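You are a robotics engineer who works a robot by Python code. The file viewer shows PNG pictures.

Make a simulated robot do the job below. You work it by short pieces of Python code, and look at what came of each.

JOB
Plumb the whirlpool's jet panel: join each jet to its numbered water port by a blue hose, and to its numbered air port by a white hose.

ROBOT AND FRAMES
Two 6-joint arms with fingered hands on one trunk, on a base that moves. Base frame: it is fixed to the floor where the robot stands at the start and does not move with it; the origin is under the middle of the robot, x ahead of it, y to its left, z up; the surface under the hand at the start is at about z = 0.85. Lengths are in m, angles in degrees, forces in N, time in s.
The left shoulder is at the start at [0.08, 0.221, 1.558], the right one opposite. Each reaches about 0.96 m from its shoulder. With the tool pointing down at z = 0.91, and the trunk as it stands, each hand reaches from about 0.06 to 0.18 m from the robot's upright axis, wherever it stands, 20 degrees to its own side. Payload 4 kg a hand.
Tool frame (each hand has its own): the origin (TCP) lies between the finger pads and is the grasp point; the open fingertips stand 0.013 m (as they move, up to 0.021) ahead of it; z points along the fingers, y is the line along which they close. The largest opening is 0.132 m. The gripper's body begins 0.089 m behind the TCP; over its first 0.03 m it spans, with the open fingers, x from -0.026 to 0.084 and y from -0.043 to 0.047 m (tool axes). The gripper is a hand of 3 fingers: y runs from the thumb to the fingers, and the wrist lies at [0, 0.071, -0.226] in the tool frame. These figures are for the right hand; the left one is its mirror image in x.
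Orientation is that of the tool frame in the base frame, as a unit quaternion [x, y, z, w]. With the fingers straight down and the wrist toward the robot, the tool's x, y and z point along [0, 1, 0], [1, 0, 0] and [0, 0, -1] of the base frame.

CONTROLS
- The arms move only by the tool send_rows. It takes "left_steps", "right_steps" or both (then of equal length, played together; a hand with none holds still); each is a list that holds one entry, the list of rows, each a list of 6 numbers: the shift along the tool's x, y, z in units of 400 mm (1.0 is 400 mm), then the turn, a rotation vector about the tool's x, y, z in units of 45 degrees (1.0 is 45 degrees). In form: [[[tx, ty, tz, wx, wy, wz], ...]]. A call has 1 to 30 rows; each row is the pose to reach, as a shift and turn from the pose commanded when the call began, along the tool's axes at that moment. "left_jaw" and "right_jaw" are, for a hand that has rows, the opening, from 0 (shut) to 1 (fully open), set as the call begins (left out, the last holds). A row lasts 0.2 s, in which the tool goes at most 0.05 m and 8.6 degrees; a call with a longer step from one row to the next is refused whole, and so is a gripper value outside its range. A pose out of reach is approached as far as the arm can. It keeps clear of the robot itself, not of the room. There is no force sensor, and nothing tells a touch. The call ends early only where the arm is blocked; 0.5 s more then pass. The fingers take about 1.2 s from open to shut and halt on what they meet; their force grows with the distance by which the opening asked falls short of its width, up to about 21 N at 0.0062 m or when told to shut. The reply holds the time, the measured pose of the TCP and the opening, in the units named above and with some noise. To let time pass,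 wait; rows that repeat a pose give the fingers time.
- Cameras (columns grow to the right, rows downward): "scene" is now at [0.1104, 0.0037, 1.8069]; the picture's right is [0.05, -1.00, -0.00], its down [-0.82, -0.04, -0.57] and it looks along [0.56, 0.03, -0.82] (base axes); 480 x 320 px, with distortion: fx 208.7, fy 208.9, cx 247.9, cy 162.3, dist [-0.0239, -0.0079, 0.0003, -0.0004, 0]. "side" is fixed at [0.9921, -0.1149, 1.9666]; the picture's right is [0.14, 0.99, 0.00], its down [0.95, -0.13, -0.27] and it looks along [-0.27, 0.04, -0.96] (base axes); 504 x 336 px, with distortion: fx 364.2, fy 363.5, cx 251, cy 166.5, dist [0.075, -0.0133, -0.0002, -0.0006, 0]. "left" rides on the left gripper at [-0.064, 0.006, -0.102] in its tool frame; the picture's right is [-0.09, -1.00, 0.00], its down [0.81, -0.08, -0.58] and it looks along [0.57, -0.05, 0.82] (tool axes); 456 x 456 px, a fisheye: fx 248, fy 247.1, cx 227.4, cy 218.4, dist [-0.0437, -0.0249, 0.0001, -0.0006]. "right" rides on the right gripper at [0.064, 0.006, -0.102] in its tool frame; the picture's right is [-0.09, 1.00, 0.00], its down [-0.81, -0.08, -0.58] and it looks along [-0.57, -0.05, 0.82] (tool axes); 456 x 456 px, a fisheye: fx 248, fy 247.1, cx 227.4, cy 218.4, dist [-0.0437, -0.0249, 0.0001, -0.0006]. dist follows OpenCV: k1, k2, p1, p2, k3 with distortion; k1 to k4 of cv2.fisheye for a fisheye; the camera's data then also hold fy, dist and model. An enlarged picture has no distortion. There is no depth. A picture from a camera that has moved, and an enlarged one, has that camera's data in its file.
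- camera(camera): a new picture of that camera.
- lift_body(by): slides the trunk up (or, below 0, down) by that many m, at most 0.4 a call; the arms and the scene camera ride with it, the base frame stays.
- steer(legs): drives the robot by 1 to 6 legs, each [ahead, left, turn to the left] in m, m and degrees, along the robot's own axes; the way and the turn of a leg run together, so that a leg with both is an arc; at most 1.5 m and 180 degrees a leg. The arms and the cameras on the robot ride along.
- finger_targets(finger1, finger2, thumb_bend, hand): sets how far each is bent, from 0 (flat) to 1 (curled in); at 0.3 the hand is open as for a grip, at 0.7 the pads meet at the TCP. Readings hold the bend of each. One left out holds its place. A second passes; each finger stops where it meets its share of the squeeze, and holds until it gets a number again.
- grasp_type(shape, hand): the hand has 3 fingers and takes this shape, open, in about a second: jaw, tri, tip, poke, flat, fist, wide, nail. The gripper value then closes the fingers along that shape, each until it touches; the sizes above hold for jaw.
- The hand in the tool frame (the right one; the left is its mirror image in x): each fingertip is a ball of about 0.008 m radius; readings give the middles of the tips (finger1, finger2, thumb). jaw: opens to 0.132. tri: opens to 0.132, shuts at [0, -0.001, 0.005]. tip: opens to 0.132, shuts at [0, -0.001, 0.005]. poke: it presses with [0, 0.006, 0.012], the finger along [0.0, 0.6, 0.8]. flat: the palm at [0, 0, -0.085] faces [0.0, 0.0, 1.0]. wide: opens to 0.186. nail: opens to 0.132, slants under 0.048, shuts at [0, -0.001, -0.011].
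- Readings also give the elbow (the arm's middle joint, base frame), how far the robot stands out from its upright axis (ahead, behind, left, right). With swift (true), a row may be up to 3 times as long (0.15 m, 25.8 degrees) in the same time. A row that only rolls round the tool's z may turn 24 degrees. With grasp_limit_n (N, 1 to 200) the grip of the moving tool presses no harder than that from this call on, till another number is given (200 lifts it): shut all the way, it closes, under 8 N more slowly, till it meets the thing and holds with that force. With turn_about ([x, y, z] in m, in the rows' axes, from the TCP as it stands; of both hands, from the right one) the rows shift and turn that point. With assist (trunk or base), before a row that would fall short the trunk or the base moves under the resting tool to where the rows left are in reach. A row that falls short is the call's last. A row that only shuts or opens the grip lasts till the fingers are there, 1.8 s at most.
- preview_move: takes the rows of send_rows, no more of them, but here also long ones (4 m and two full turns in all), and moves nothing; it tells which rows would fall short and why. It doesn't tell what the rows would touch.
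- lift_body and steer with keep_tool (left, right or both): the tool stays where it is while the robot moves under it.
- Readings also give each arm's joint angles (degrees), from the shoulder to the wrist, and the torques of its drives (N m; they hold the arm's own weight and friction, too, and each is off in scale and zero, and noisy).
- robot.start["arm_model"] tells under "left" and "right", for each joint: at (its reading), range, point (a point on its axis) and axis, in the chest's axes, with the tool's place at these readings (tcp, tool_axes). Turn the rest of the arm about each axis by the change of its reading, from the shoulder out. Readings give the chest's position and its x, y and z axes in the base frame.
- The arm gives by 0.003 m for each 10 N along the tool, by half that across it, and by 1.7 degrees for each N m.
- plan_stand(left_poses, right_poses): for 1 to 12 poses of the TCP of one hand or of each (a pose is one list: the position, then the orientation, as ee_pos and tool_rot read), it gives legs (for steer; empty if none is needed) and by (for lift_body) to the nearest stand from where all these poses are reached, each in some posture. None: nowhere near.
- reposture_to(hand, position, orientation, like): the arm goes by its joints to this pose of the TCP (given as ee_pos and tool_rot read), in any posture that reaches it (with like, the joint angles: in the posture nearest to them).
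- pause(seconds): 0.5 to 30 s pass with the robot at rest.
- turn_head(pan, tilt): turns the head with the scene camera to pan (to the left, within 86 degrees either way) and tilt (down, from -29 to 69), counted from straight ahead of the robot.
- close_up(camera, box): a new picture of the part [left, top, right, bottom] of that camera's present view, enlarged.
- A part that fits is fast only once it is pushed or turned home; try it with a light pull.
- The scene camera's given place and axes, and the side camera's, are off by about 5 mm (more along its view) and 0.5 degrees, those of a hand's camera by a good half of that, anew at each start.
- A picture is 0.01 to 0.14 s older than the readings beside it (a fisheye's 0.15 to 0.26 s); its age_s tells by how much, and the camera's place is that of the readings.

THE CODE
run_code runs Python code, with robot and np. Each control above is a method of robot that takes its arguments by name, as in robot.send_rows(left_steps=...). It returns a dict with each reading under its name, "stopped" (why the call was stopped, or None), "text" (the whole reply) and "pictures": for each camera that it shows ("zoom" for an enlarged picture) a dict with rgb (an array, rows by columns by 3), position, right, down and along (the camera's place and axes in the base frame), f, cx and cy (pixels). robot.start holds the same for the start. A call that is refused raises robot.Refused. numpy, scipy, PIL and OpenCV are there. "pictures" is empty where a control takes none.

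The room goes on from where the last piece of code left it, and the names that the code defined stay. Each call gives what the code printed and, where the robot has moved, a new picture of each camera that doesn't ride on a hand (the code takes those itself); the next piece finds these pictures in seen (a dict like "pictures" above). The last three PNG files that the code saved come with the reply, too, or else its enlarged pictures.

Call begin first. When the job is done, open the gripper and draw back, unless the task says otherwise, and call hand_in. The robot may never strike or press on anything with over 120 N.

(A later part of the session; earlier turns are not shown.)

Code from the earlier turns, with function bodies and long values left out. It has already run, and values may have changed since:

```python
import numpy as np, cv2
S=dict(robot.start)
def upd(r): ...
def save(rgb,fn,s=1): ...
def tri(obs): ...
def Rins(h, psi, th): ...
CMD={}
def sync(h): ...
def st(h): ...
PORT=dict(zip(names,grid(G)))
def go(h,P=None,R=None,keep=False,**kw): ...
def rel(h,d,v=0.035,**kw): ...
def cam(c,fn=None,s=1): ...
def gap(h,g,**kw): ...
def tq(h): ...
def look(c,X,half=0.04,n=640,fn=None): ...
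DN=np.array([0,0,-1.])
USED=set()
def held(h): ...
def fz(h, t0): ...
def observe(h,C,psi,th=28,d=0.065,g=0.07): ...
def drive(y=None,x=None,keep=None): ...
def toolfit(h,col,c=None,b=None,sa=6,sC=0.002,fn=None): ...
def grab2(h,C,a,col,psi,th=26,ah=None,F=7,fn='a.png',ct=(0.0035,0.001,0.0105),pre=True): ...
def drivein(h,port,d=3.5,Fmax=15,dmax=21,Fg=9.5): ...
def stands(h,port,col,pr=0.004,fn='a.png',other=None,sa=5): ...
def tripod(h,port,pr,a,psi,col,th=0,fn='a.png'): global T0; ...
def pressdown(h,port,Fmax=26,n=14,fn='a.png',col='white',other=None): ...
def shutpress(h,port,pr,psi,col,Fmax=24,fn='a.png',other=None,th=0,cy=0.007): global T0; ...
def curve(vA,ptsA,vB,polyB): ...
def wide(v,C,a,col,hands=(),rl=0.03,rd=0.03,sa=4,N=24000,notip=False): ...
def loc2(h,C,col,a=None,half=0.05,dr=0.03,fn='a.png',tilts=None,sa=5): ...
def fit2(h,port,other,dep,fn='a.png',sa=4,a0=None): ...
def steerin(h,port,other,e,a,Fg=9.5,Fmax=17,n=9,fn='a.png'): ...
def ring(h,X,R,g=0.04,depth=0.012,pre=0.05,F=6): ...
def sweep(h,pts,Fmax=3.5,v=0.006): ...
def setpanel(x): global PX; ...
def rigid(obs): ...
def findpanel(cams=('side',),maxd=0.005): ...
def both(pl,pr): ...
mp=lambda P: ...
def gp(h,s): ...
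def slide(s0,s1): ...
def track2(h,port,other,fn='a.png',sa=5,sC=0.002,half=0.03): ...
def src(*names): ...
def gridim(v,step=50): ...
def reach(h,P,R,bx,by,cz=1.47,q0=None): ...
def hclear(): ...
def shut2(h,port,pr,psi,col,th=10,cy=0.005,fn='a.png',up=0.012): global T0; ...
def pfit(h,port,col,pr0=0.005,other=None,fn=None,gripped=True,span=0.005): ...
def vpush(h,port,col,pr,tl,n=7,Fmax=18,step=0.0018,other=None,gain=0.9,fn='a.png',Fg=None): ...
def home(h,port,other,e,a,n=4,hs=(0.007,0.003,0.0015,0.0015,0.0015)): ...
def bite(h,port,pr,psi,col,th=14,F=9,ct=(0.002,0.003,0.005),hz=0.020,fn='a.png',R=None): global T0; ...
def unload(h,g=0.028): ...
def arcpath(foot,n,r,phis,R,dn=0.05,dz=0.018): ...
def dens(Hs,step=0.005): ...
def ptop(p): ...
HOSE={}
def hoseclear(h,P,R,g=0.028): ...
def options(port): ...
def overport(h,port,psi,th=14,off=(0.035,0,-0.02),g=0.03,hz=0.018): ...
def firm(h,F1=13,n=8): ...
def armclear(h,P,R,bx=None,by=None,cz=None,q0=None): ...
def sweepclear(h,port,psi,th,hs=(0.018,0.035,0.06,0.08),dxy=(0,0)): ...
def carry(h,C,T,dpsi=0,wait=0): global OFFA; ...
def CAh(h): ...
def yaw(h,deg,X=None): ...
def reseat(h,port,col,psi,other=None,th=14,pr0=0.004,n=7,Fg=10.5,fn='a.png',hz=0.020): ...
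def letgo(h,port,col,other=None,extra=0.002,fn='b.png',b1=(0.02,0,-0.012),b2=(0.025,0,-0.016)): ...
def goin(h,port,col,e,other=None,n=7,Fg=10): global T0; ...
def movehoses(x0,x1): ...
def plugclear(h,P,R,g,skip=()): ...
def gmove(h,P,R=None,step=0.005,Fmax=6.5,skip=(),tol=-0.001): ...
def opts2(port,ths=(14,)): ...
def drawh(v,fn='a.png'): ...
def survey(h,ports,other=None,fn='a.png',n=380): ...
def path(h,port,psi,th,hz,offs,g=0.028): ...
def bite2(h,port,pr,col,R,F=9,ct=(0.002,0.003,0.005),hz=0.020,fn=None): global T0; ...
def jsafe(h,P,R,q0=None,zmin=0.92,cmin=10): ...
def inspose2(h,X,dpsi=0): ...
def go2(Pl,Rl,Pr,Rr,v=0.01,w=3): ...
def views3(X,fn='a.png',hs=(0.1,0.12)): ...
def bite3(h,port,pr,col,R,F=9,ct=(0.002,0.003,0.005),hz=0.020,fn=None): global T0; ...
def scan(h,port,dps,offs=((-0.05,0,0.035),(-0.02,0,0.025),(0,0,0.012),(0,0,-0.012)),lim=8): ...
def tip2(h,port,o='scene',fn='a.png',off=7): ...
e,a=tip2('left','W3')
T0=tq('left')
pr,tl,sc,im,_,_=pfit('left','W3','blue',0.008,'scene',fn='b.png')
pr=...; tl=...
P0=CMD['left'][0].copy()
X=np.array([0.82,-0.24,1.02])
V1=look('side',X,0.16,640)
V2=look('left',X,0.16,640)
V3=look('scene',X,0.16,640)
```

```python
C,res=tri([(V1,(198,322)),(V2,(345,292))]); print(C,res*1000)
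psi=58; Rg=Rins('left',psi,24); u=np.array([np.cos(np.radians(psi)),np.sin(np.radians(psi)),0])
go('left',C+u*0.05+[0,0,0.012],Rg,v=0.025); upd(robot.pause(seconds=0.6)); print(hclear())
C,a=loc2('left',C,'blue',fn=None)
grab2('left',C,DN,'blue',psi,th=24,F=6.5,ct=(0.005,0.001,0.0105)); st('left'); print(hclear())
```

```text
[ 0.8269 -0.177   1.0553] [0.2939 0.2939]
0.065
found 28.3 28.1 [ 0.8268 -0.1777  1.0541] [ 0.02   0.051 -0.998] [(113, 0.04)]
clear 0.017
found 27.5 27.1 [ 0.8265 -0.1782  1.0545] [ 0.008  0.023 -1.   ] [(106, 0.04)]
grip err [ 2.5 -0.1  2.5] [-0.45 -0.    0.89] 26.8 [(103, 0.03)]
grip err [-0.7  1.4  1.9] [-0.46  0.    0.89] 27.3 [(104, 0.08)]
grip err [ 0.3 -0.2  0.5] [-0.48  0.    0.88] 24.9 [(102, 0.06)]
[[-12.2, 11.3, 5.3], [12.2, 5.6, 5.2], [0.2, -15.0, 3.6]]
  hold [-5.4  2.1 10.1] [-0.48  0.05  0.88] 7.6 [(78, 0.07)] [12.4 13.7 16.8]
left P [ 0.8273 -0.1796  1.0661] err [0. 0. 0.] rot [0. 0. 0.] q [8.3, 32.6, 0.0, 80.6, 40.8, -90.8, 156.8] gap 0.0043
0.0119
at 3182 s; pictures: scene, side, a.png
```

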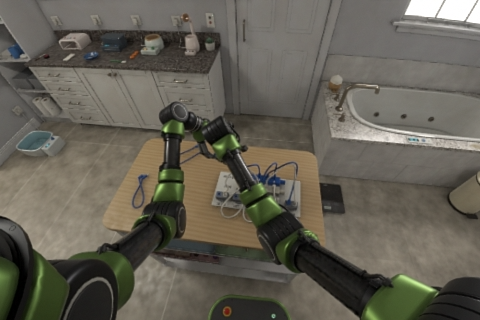

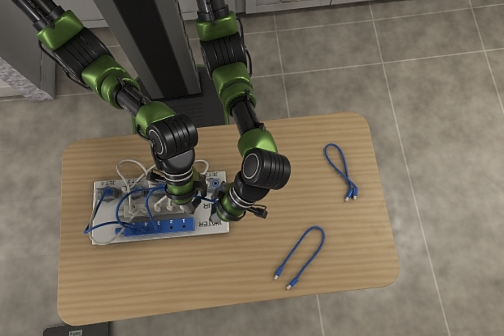

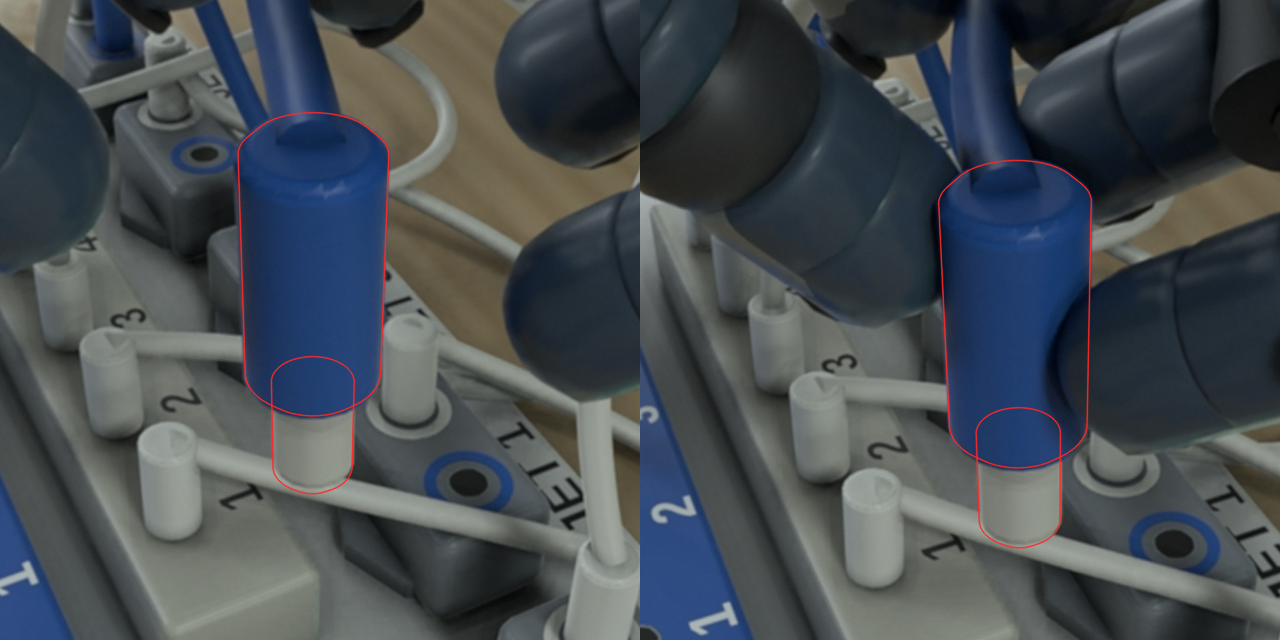

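```python
gap('right',0.055); upd(robot.pause(seconds=0.8))
rel('right',[0,0,0.03],v=0.015); rel('right',[-0.01,-0.02,0.04],v=0.02)
X=np.array([0.81,-0.26,1.02]); save(np.hstack([look('side',X,0.16,700)['rgb'],cv2.resize(cam('right')['rgb'],(700,700))]),'a.png')
toolfit('left','blue',fn='b.png')
scan('left','J3w',(-10,0,8,16),offs=((0.03,0.02,0.06),(0.01,0.01,0.03),(0,0,0.012),(0,0,-0.012)))
```

```text
hold [-5.9  2.3  9.6] [-0.51 -0.11  0.85] 13.5 [(82, 0.07)] [11.7 12.7 16.5]
-10 [{}, {}, {}, {'plug': 5}] open {'plug': 5} (array([  8.,  25.,   0.,  67.,  43., -88., 142.]), np.float64(0.0), 27)
0 [{}, {}, {}, {'plug': 7}] open {} (array([  9.,  21.,   0.,  73.,  42., -84., 150.]), np.float64(0.0), 22)
8 [{}, {}, {}, {'plug': 7}] open {} (array([  9.,  19.,   0.,  77.,  41., -80., 157.]), np.float64(0.0), 15)
16 [{}, {}, {}, {'plug': 5}] open {} (array([ 10.,  16.,   0.,  81.,  39., -76., 163.]), np.float64(0.0), 9)
at 3186 s; pictures: scene, side, a.png, b.png
```

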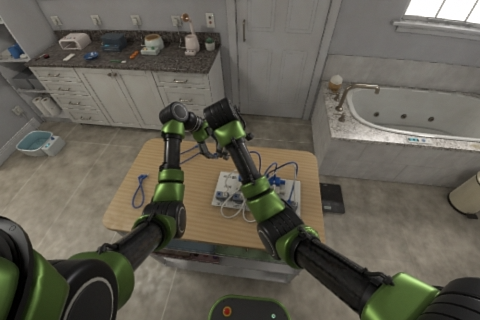

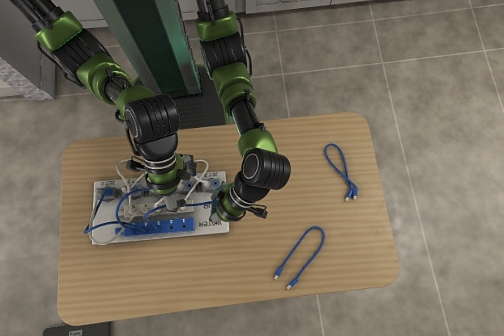

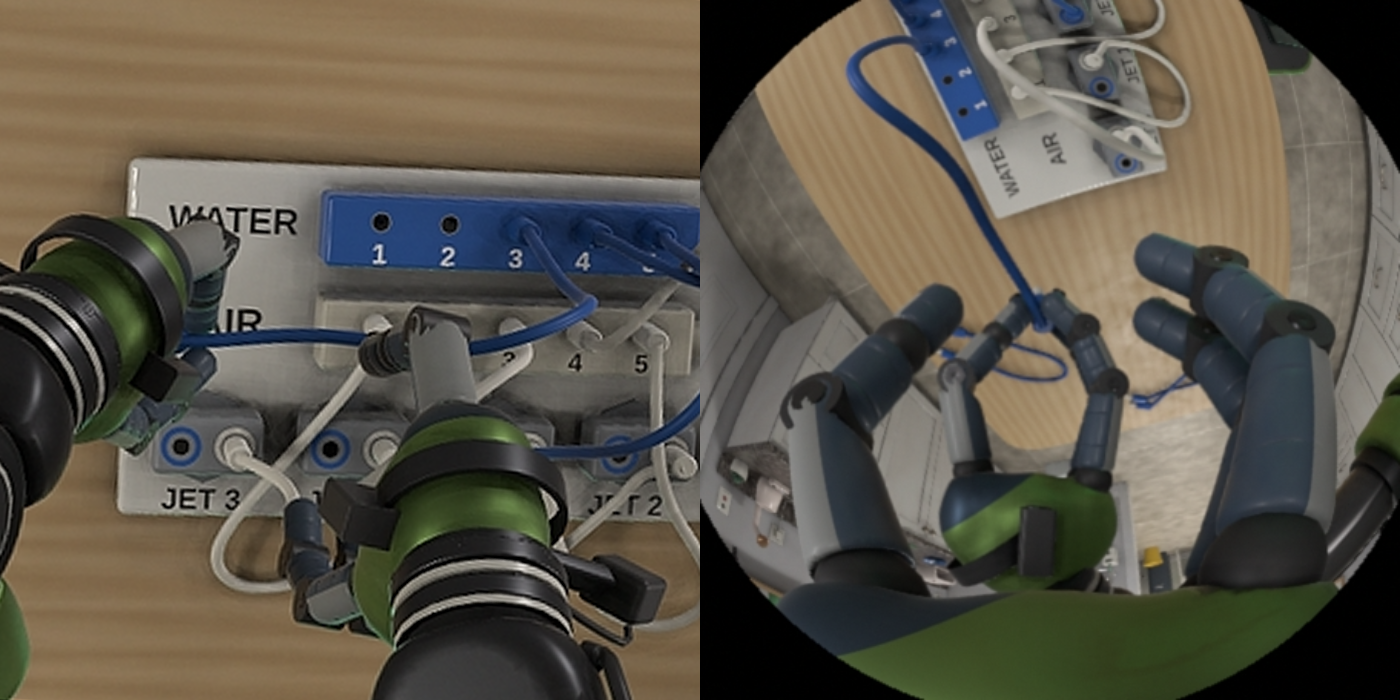

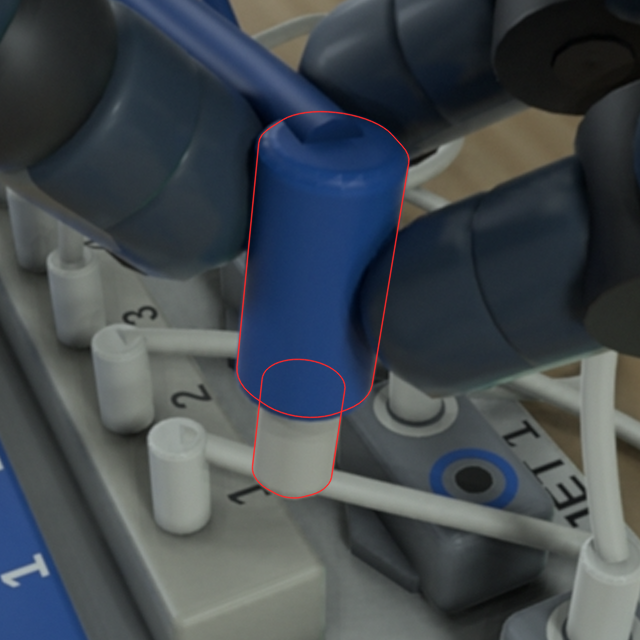

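```python
go('right',[0.66,-0.33,1.14],Rins('right',240,20),v=0.04); go('right',[0.59,-0.33,1.06],Rins('right',215,30),v=0.04)
observe('right',PORT['J3w']+[0,0,0.02],208,th=30,d=0.185,g=0.09); st('right')
P,R=inspose2('left',PORT['J3w']+[0.04,0.02,0.08],6); go('left',P,R,v=0.01,w=3); toolfit('left','blue')
P,R=inspose2('left',PORT['J3w']+[0.01,0.008,0.035],0); go('left',P,R,v=0.008,w=3); toolfit('left','blue')
P,R=inspose2('left',PORT['J3w']+[0,0,0.016],0); gmove('left',P,R,step=0.008); st('left'); print(hclear()); upd(robot.pause(seconds=0.6))
e,a=track2('left','J3w','right')
look('side',[0.78,-0.28,0.96],0.18,900,'b.png')
```

```text
right P [ 0.5772 -0.2663  0.9922] err [-1.7342  0.2784  1.9011] rot [-0.2 -0.4 -0. ] q [-61.0, 1.9, 0.0, 109.8, -51.6, -105.9, -63.0] gap 0.0903
  hold [-5.5  1.2  8.4] [-0.52 -0.13  0.84] 21.6 [(79, 0.01)] [12.5 12.8 15.4]
  hold [-8.3 -0.8  9.3] [-0.57 -0.2   0.79] 16.7 [(80, 0.02)] [12.9 13.8 14.6]
left P [ 0.7373 -0.1939  0.9482] err [-1.4202 -1.44    0.0238] rot [ 0.  -0.2 -0.1] q [9.4, 22.1, 0.0, 75.3, 41.5, -87.9, 161.0] gap 0.0044
0.1315
tip-port [ 0.2 -0.2 16.7] a [ 0.054 -0.013 -0.998] 15.9 [(85, 0.06), (55, 0.18)] hold [-7.7  0.4  9.2] [-0.58 -0.25  0.78] [None, None]
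at 3199 s; pictures: scene, side, a.png, b.png
```

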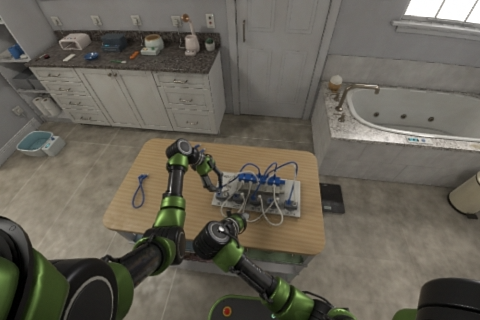

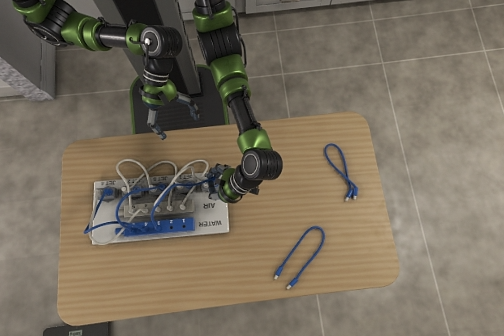

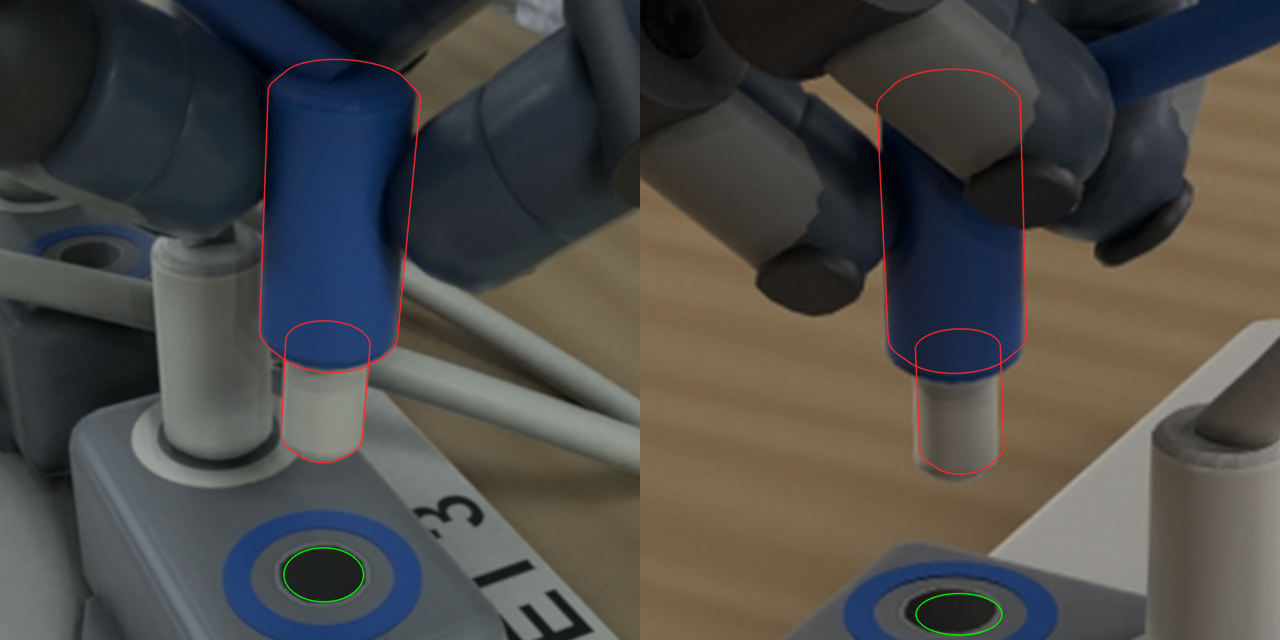

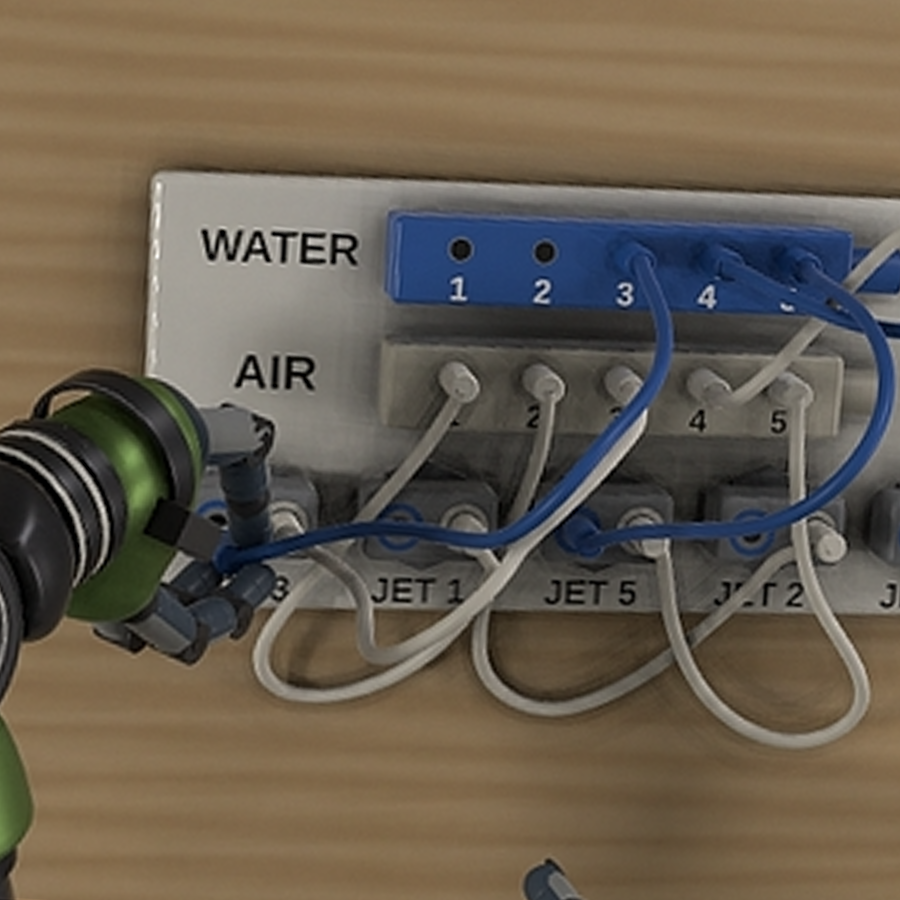

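```python
e,a=home('left','J3w','right',e,a,n=4)
```

```text
tip-port [-0.9 -1.   7.1] a [ 0.028  0.039 -0.999] 33.8 [(81, 0.02), (64, 0.01)] hold [-5.8  1.  10.7] [-0.61 -0.26  0.75] [([-0.1, 0.0], 0.54), ([-0.9, -0.2], 0.68)]
tip-port [ 0.5 -0.3  2.6] a [-0.018 -0.004 -1.   ] 33.0 [(83, 0.07), (65, 0.09)] hold [-6.4 -0.1 10.3] [-0.61 -0.25  0.76] [([0.9, 2.2], 0.4), ([-1.0, -0.6], 0.51)]
at 3202 s; pictures: scene, side, a.png
```

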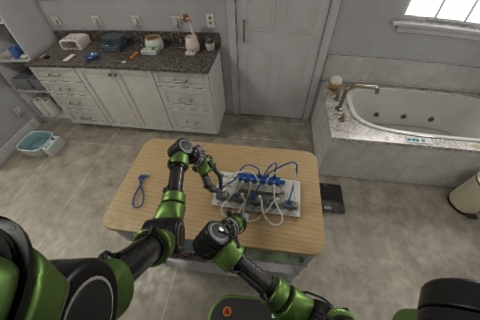

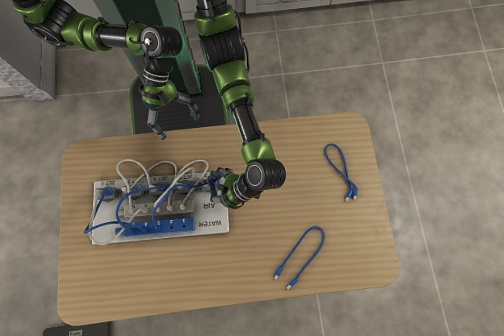

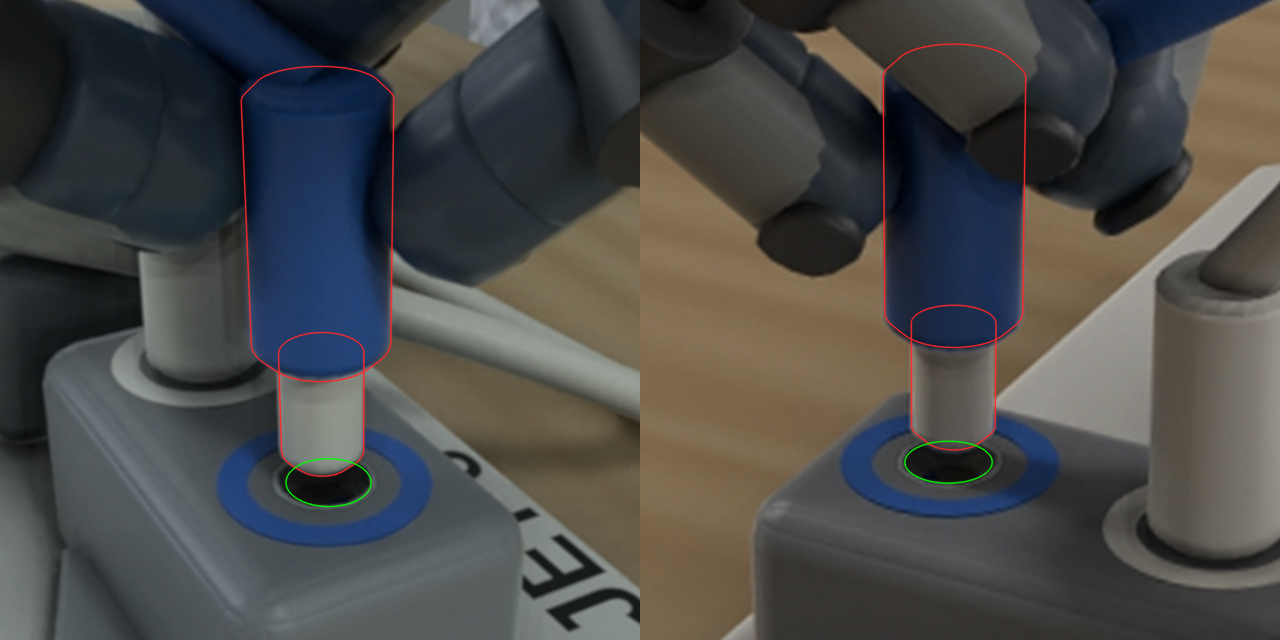

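```python
pr,tl=goin('left','J3w','blue',np.array([0.1,-0.1,2.9]),'right',n=5,Fg=10)
```

```text
F [-0.2  0.4  3.6]
entered 8.9 [0.6 1.4] 8
pr 7.6 lean [0.3 3.6] sc 5 F [-0.4  1.4  5. ] err [-2.3 -0.5  2.9] [[-12.0, 11.0, 5.0], [12.0, 4.0, 5.0], [-0.0, -12.0, 3.0]]
pr 6.3 lean [-0.7  2.4] sc 7 F [-1.   1.2  7.9] err [-2.   0.3  2.2] [[-12.0, 11.0, 5.0], [12.0, 4.0, 5.0], [-0.0, -12.0, 3.0]]
pr 4.9 lean [ 0.2 -1.6] sc 4 F [-1.2  1.5 10.5] err [-1.2 -0.   3.3] [[-12.0, 12.0, 6.0], [12.0, 4.0, 5.0], [-0.0, -12.0, 3.0]]
pr 4.2 lean [ 2.1 -0.3] sc 3 F [-1.2  1.  11.3] err [-0.3  0.6  4.9] [[-12.0, 12.0, 6.0], [12.0, 4.0, 5.0], [0.0, -10.0, 2.0]]
pr 4.1 lean [ 1.5 -1.1] sc 4 F [-0.6  2.  13.4] err [ 0.7 -0.1  6. ] [[-12.0, 12.0, 6.0], [12.0, 4.0, 5.0], [0.0, -10.0, 2.0]]
at 3209 s; pictures: scene, side, b.png, a.png
```

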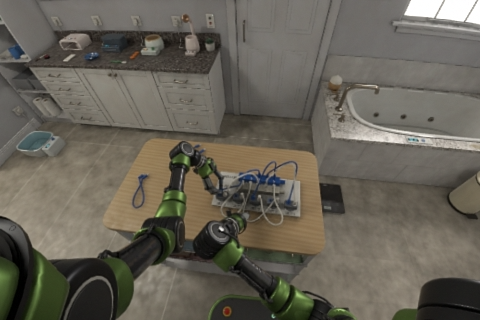

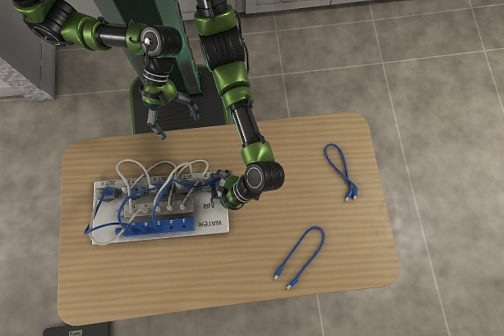

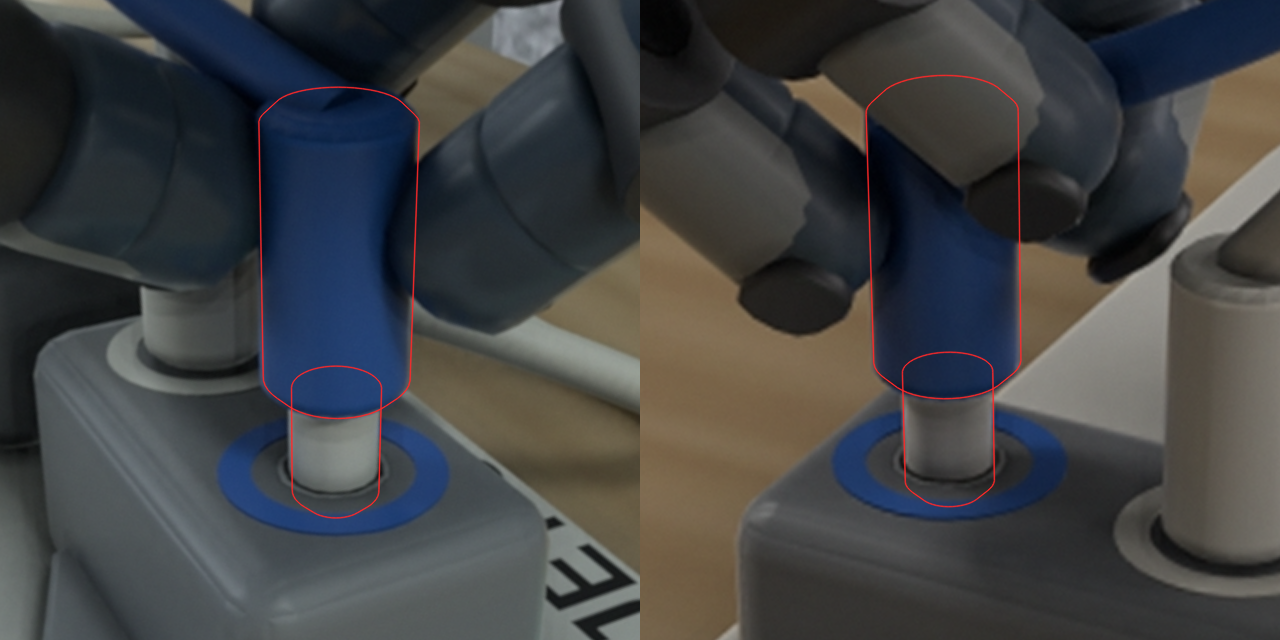

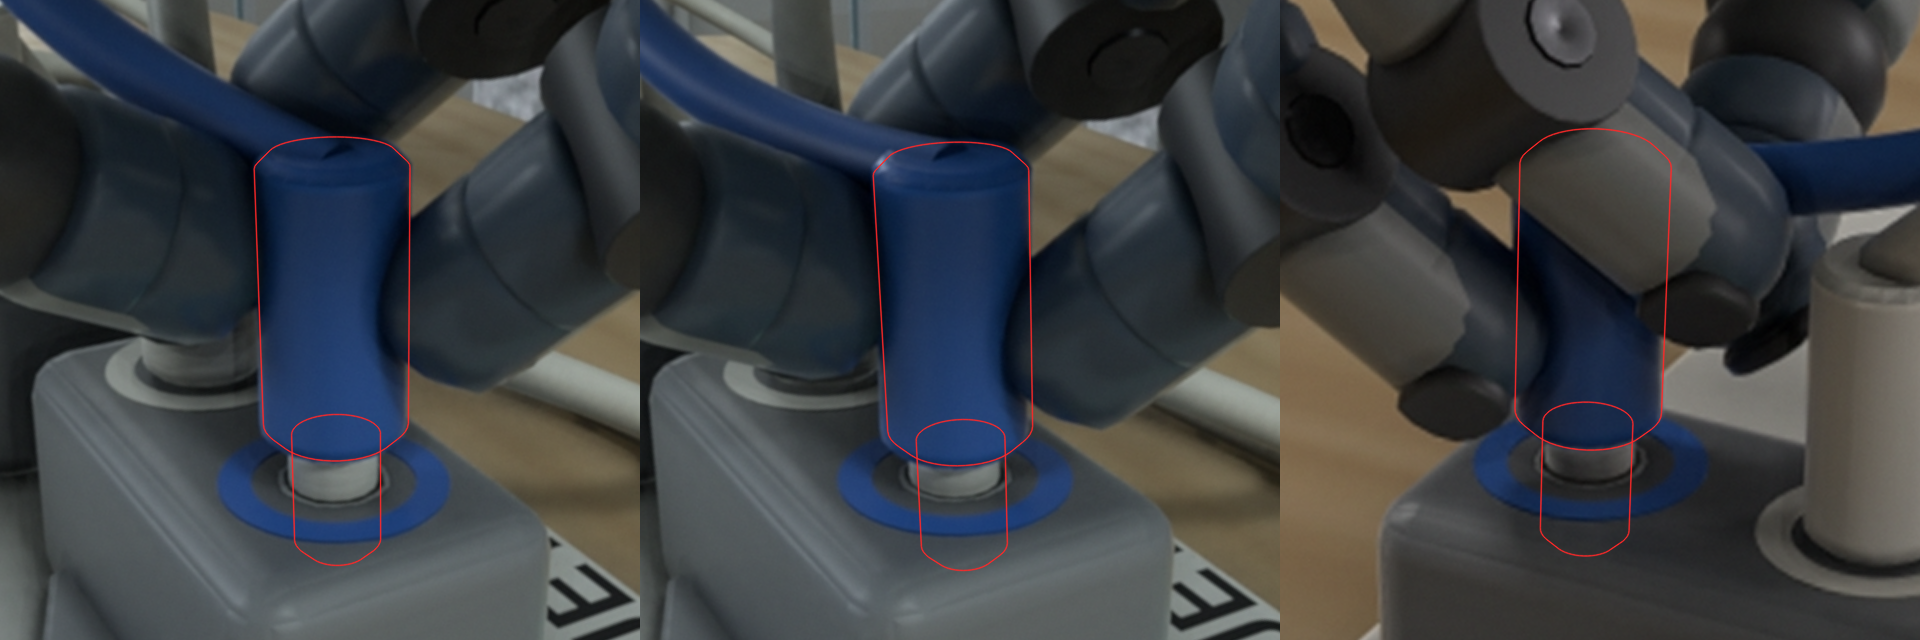

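```python
USED.add('J3w'); unload('left',0.024); rel('left',[0.002,0.003,0.008],v=0.003); upd(robot.pause(seconds=0.5))
pr,tl,sc,im,_,_=pfit('left','J3w','blue',0.004,'right',gripped=False); print('stands %.1f'%(pr*1000),tl.round(1),round(sc))
assert sc>7 and pr<0.008
R=Rins('left',66,15); print(armclear('left',PORT['J3w']+[0,0,0.03],R,q0=S['left_joint angles'])[:3])
bite3('left','J3w',pr,'blue',R,hz=0.021,fn='b.png')
pr,tl,sc,im,_,_=pfit('left','J3w','blue',pr,'right'); print('bitten %.1f'%(pr*1000),tl.round(1),round(sc))
pr,tl=vpush('left','J3w','blue',pr,tl,n=7,Fmax=19,step=0.0028,gain=0.7,Fg=11.5,other='right')
```

```text
unloaded 0.4 [[-12.0, 20.0, 5.0], [12.0, 20.0, 6.0], [-0.0, -22.0, 3.0]]
stands 3.3 [0.3 1. ] 25
(array([  5.,  10.,   0.,  92.,  31., -73., 155.]), np.float64(0.0), 17)
servo [ 2.4  3.4 -0.1] 1 [-1.8  0.4  3.7]
servo [-1.6 -0.6 -1.3] 1 [-1.6  0.3  3.1]
servo [-1.1 -1.4  0.7] 1 [-1.6  0.2  3.2]
[[-11.8, 12.2, 6.4], [11.7, 5.7, 3.6], [0.0, -10.2, 3.9]] [ 0.4 -0.1 -0.8]
bitten 3.3 [-2.2  2.2] 8
pr 3.3 lean [-3.8  4.9] sc 6 F [0.1 0.2 2.1] err [-1.9 -0.2  0.5] [[-11.0, 11.0, 5.0], [12.0, 4.0, 4.0], [-0.0, -9.0, 4.0]]
pr 3.4 lean [-3.1  2.5] sc 7 F [-0.5  0.6  5.1] err [-0.2  0.6  2.1] [[-12.0, 12.0, 6.0], [12.0, 2.0, 3.0], [0.0, -8.0, 3.0]]
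pr 2.0 lean [2.4 7.6] sc 4 F [-1.6  2.5  9.4] err [-0.7  1.1  3.5] [[-12.0, 11.0, 5.0], [12.0, 2.0, 3.0], [0.0, -8.0, 3.0]]
pr 1.0 lean [-1.4  2.6] sc 8 F [-1.3  3.1  9.7] err [0.3 0.7 3.7] [[-12.0, 11.0, 5.0], [12.0, 2.0, 3.0], [0.0, -8.0, 3.0]]
pr 0.7 lean [-0.5  2.6] sc 7 F [-2.3  3.1 14.3] err [0.9 1.3 7.2] [[-12.0, 12.0, 5.0], [12.0, 2.0, 3.0], [-0.0, -7.0, 4.0]]
pr 0.4 lean [-0.6  1.4] sc 7 F [-2.2  5.1 17.3] err [0.2 1.3 7.9] [[-12.0, 12.0, 5.0], [12.0, 2.0, 3.0], [-0.0, -7.0, 4.0]]
at 3228 s; pictures: scene, side, b.png, a.png
```

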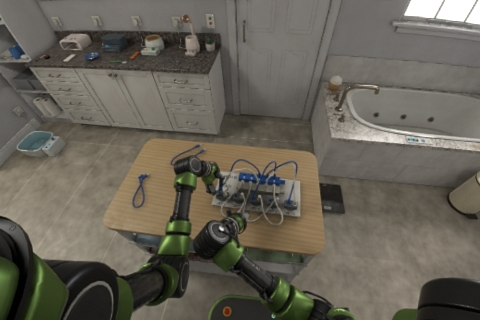

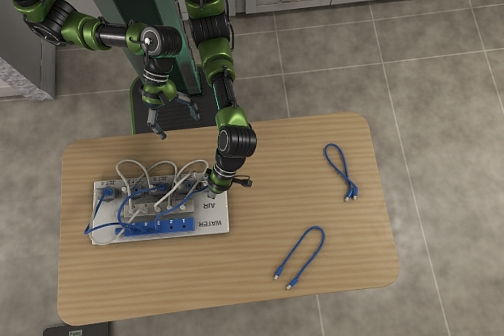

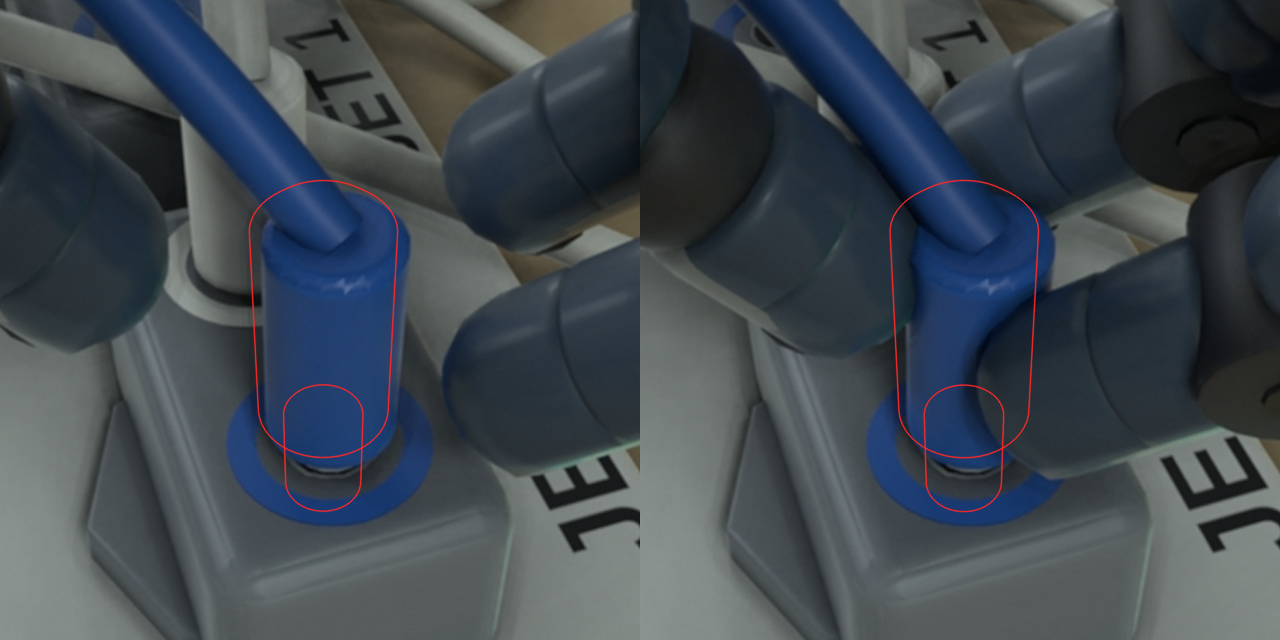

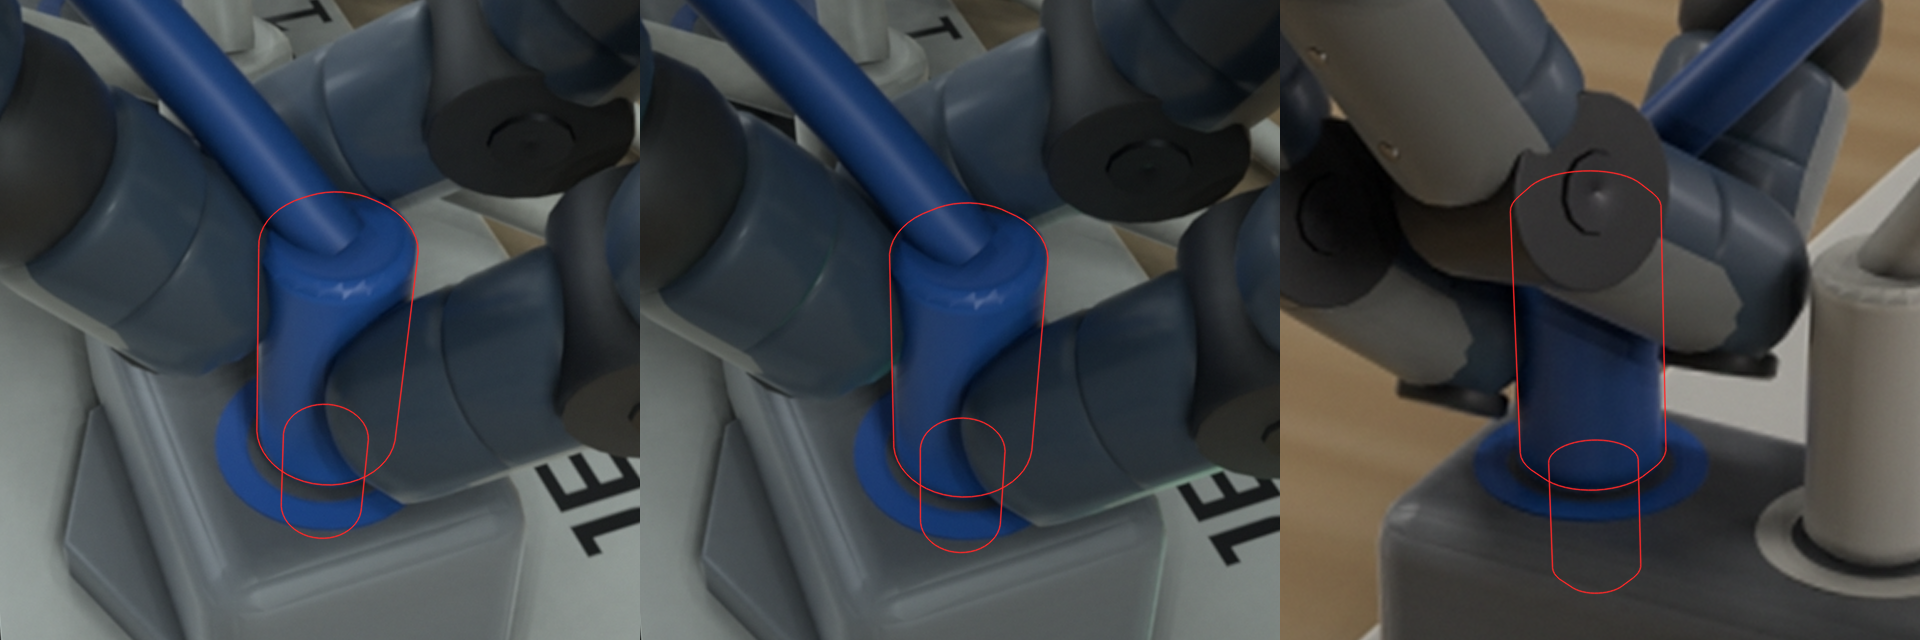

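```python
unload('left',0.024)
P0=CMD['left'][0].copy()
gmove('left',P0+[0.004,0.008,0.012],skip=('J3w','J3a'),Fmax=5)
gmove('left',P0+[0.016,0.04,0.025],Fmax=5,step=0.008); gap('left',0.045); upd(robot.pause(seconds=0.5))
for p,c in (('J3w','blue'),('J3a','white')):
    pr,tl,sc,im,_,_=pfit('right',p,c,0.002,None,gripped=False); print(p,'%.1f'%(pr*1000),tl.round(1),round(sc))
gmove('left',P0+[0.04,0.12,0.06],step=0.03); findpanel(('side',))
survey('right',['J3w','J3a','J1a','A1','A2'],fn='b.png')
X=np.array([0.78,-0.28,0.98]); V1=look('side',X,0.13,660); V2=look('right',X,0.13,660); V3=look('scene',X,0.13,660); save(np.hstack([gridim(V1),gridim(V2),gridim(V3)]),'a.png')
```

```text
unloaded 1.7 [[-12.0, 20.0, 5.0], [12.0, 20.0, 5.0], [0.0, -21.0, 4.0]]
J3w 0.4 [-1.9 -2.3] 14
J3a 0.6 [-1.4 -0.1] 12
panel [-0.0015  0.0047  0.158 ] 0.02 4 ['J2w', 'J1w', 'W2', 'W1']
J3w proud 0.2 [-2.  -0.9] 14
J3a proud 0.5 [-0.2 -0.2] 16
J1a proud 0.6 [-0.7 -1.6] 9
A1 proud -0.5 [0.1 0.2] 12
A2 proud 2.5 [ 0. -0.] 0
at 3242 s; pictures: scene, side, b.png, a.png
```

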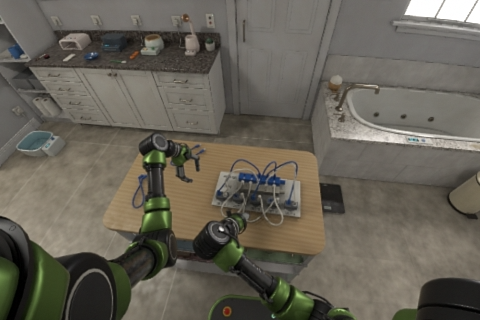

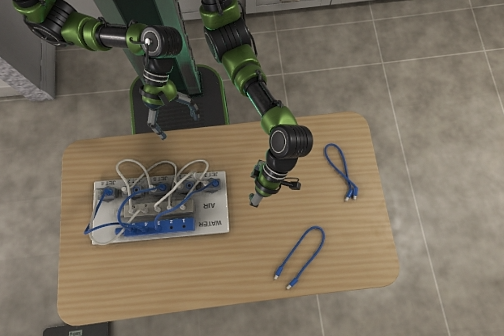

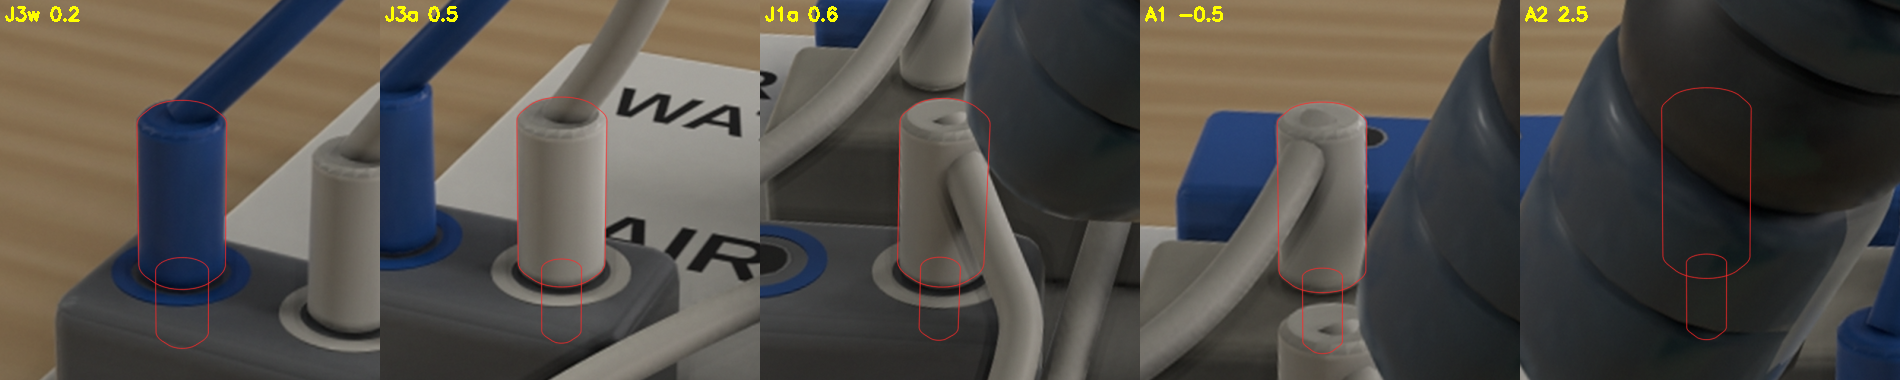

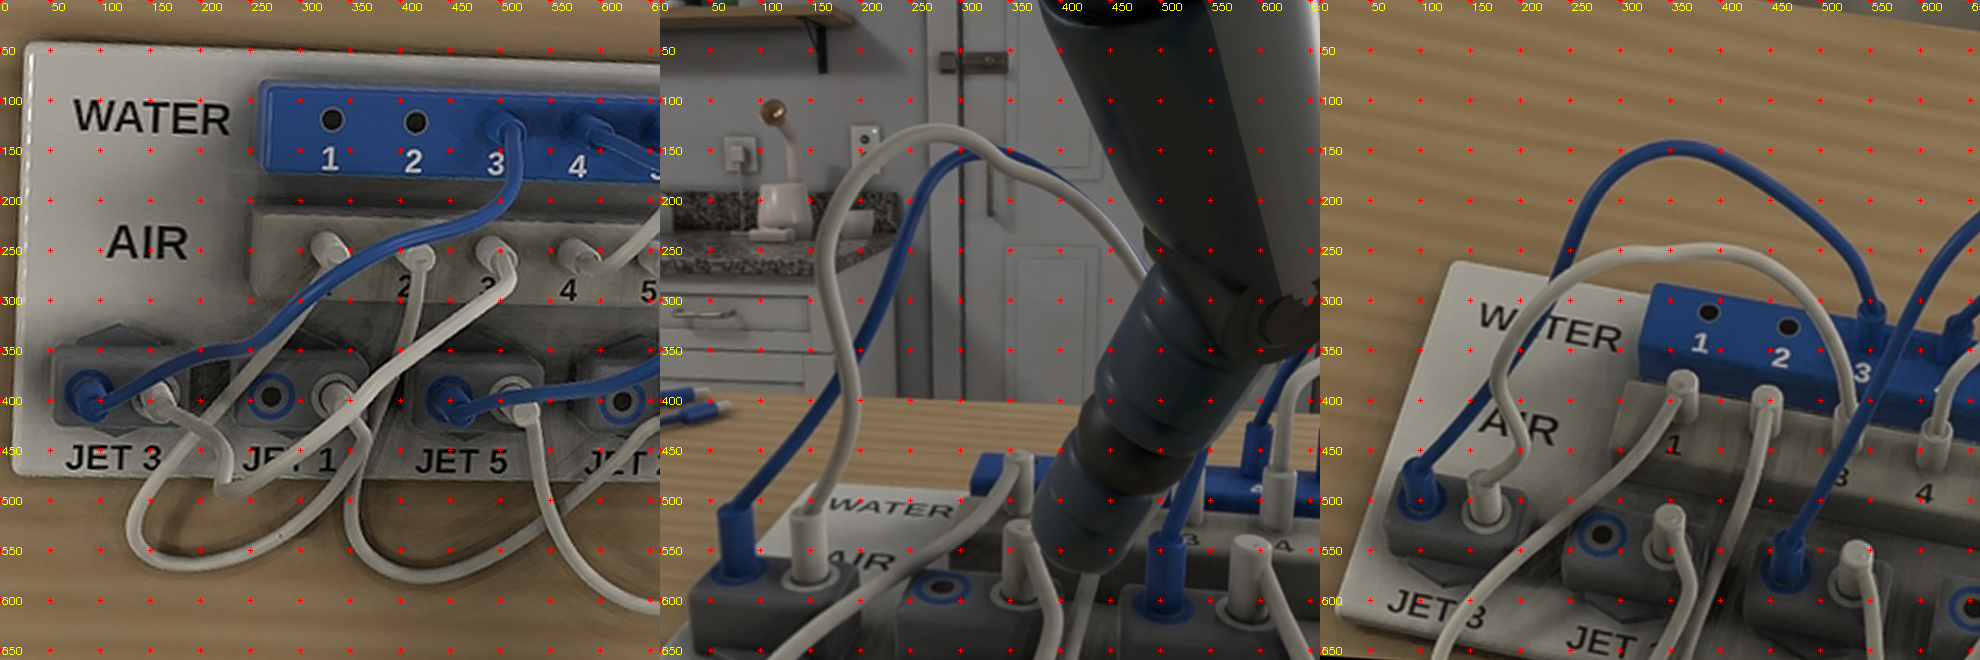

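```python
Hb=curve(V3,[(150,405),(200,330),(240,260),(275,190),(310,158),(355,147),(410,160),(470,200),(520,245),(545,290)],V1,[(97,408),(150,380),(200,355),(250,342),(300,302),(350,265),(400,243),(450,230),(490,210),(513,180),(515,140)])
Hw=curve(V2,[(185,450),(185,370),(165,280),(172,205),(220,150),(280,132),(340,160),(400,185),(450,228)],V3,[(165,480),(200,445),(183,400),(182,360),(215,300),(260,266),(320,252),(390,250),(450,270),(495,320),(520,380),(528,415)])
HOSE['B3']=dens([ptop('J3w')]+list(Hb)+[ptop('W3')]); print(len(HOSE['B3'])*0.005)
drawh(V1)
```

```text
(150, 405) [ 0.7539 -0.211   0.9466] 0.2
(200, 330) [ 0.7717 -0.2297  0.9793] 0.1
(240, 260) [ 0.7839 -0.2445  1.0133] 0.1
(275, 190) [ 0.8006 -0.2556  1.0383] 0.1
(310, 158) [ 0.8116 -0.2672  1.0465] 0.1
(355, 147) [ 0.8206 -0.283   1.0454] 0.1
(410, 160) [ 0.8254 -0.3036  1.0358] 0.1
(470, 200) [ 0.8275 -0.3278  1.0131] 0.2
(520, 245) [ 0.8328 -0.3491  0.981 ] 0.2
(545, 290) [ 0.8368 -0.3614  0.9466] 0.0
cum [0.    0.042 0.081 0.113 0.131 0.149 0.172 0.205 0.244 0.281]
(185, 450) [ 0.7952 -0.215   0.9209] 0.0
(185, 370) [ 0.7178 -0.2394  0.9801] 0.0
(165, 280) [ 0.6934 -0.242   1.0134] 0.1
(172, 205) [ 0.6982 -0.2435  1.0339] 0.1
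(220, 150) [ 0.743  -0.2472  1.0489] 0.2
(280, 132) [ 0.7561 -0.2651  1.0549] 0.2
(340, 160) [ 0.7712 -0.2847  1.0454] 0.0
(400, 185) [ 0.7808 -0.3066  1.0361] 0.1
(450, 228) [ 0.7873 -0.326   1.0196] 0.1
cum [0.    0.1   0.142 0.163 0.21  0.233 0.26  0.285 0.312]
0.35000000000000003
at 3242 s; pictures: a.png
```

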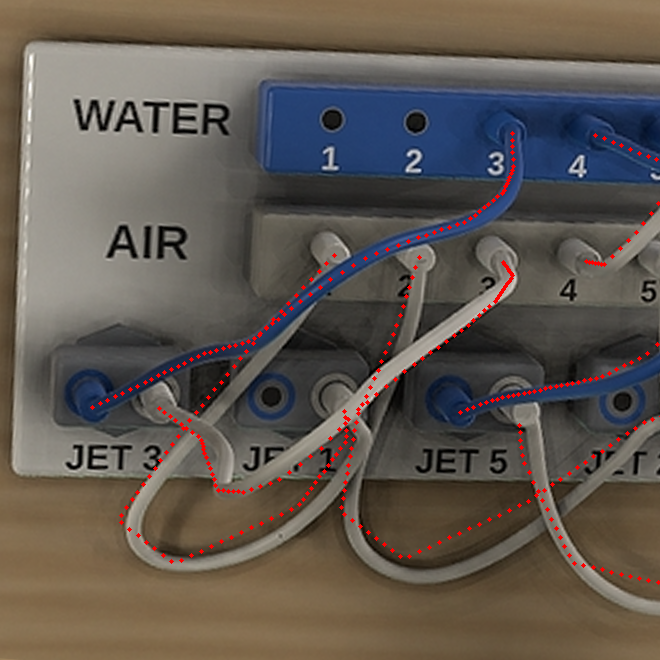

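```python
def opts3(port,h,psis,th=16,g=0.01):
    s=1 if h=='right' else -1; U=port in USED; USED.discard(port)
    for psi in psis:
        R=Rins(h,psi,th); cs=[hoseclear(h,PORT[port]+[0,0,z]-R@[s*0.002,0.003,0.005],R,g) for z in (0.018,0.035)]
        print(port,h,psi,{k:min(c[k] for c in cs) for k in cs[0] if min(c[k] for c in cs)<10})
    if U: USED.add(port)
opts3('W2','left',(10,25,40,55)); opts3('W2','right',(300,320,340,0))
opts3('J2w','left',(90,100,110,120)); opts3('J2w','right',(210,225,240,255,270))
opts3('W1','left',(10,25,40,55)); opts3('W1','right',(290,305,320,340,0))
opts3('J1w','right',(215,225,235,245)); opts3('J1w','left',(120,140,160))
opts3('W4','left',(30,45,60,75),g=0.022)
```

```text
W2 left 10 {'B3': -1, 'plug': -2}
W2 left 25 {'B3': 6, 'plug': 3}
W2 left 40 {'B3': 4, 'plug': 9}
W2 left 55 {'B3': -3}
W2 right 300 {'W3': 2, 'B5': 7, 'B3': -5, 'plug': 2}
W2 right 320 {'B3': -11, 'plug': -6}
W2 right 340 {'B3': -9, 'plug': -8}
W2 right 0 {'B3': -12, 'plug': 0}
J2w left 90 {'W4': 9, 'L5': 2, 'L2': 3, 'B5': -2, 'plug': 2}
J2w left 100 {'W4': 7, 'L5': 1, 'L2': 1, 'B5': 0, 'plug': -1}
J2w left 110 {'L5': -1, 'L2': -1, 'B5': 4, 'plug': -3}
J2w left 120 {'L5': -2, 'L2': -1, 'B5': 5, 'plug': -4}
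J2w right 210 {'L5': -7, 'L2': 5, 'plug': 0}
J2w right 225 {'L5': -6, 'L2': 8, 'plug': 6}
J2w right 240 {'L5': -5, 'L2': 6}
J2w right 255 {'L5': -3, 'L2': 3, 'plug': 9}
J2w right 270 {'L5': 0, 'L2': 0, 'plug': 5}
W1 left 10 {}
W1 left 25 {}
W1 left 40 {}
W1 left 55 {}
W1 right 290 {'B3': -12}
W1 right 305 {'B3': -7}
W1 right 320 {'B3': -5}
W1 right 340 {'B3': -1}
W1 right 0 {'B3': 5}
J1w right 215 {'W3': -2, 'L1': 5, 'plug': 2}
J1w right 225 {'W3': 4, 'plug': 6}
J1w right 235 {'W3': 8}
J1w right 245 {'W3': 3, 'L1': 9}
J1w left 120 {'W3': -28, 'L1': -1, 'B3': -12, 'plug': -4}
J1w left 140 {'W3': -25, 'L1': -6, 'B3': -10, 'plug': -6}
J1w left 160 {'W3': -14, 'L1': -6, 'B3': -1, 'plug': -5}
W4 left 30 {'B4': 7, 'W4': 2, 'B5': 7, 'B3': -10, 'plug': -8}
W4 left 45 {'B4': 9, 'W3': 5, 'B3': -13, 'plug': -1}
W4 left 60 {'B4': 7, 'W3': 6, 'W4': 1, 'B3': -5, 'plug': 6}
W4 left 75 {'B4': 4, 'W3': 0, 'W4': -8, 'B3': 4, 'plug': 6}
at 3242 s; pictures: none, as the robot has not moved
```

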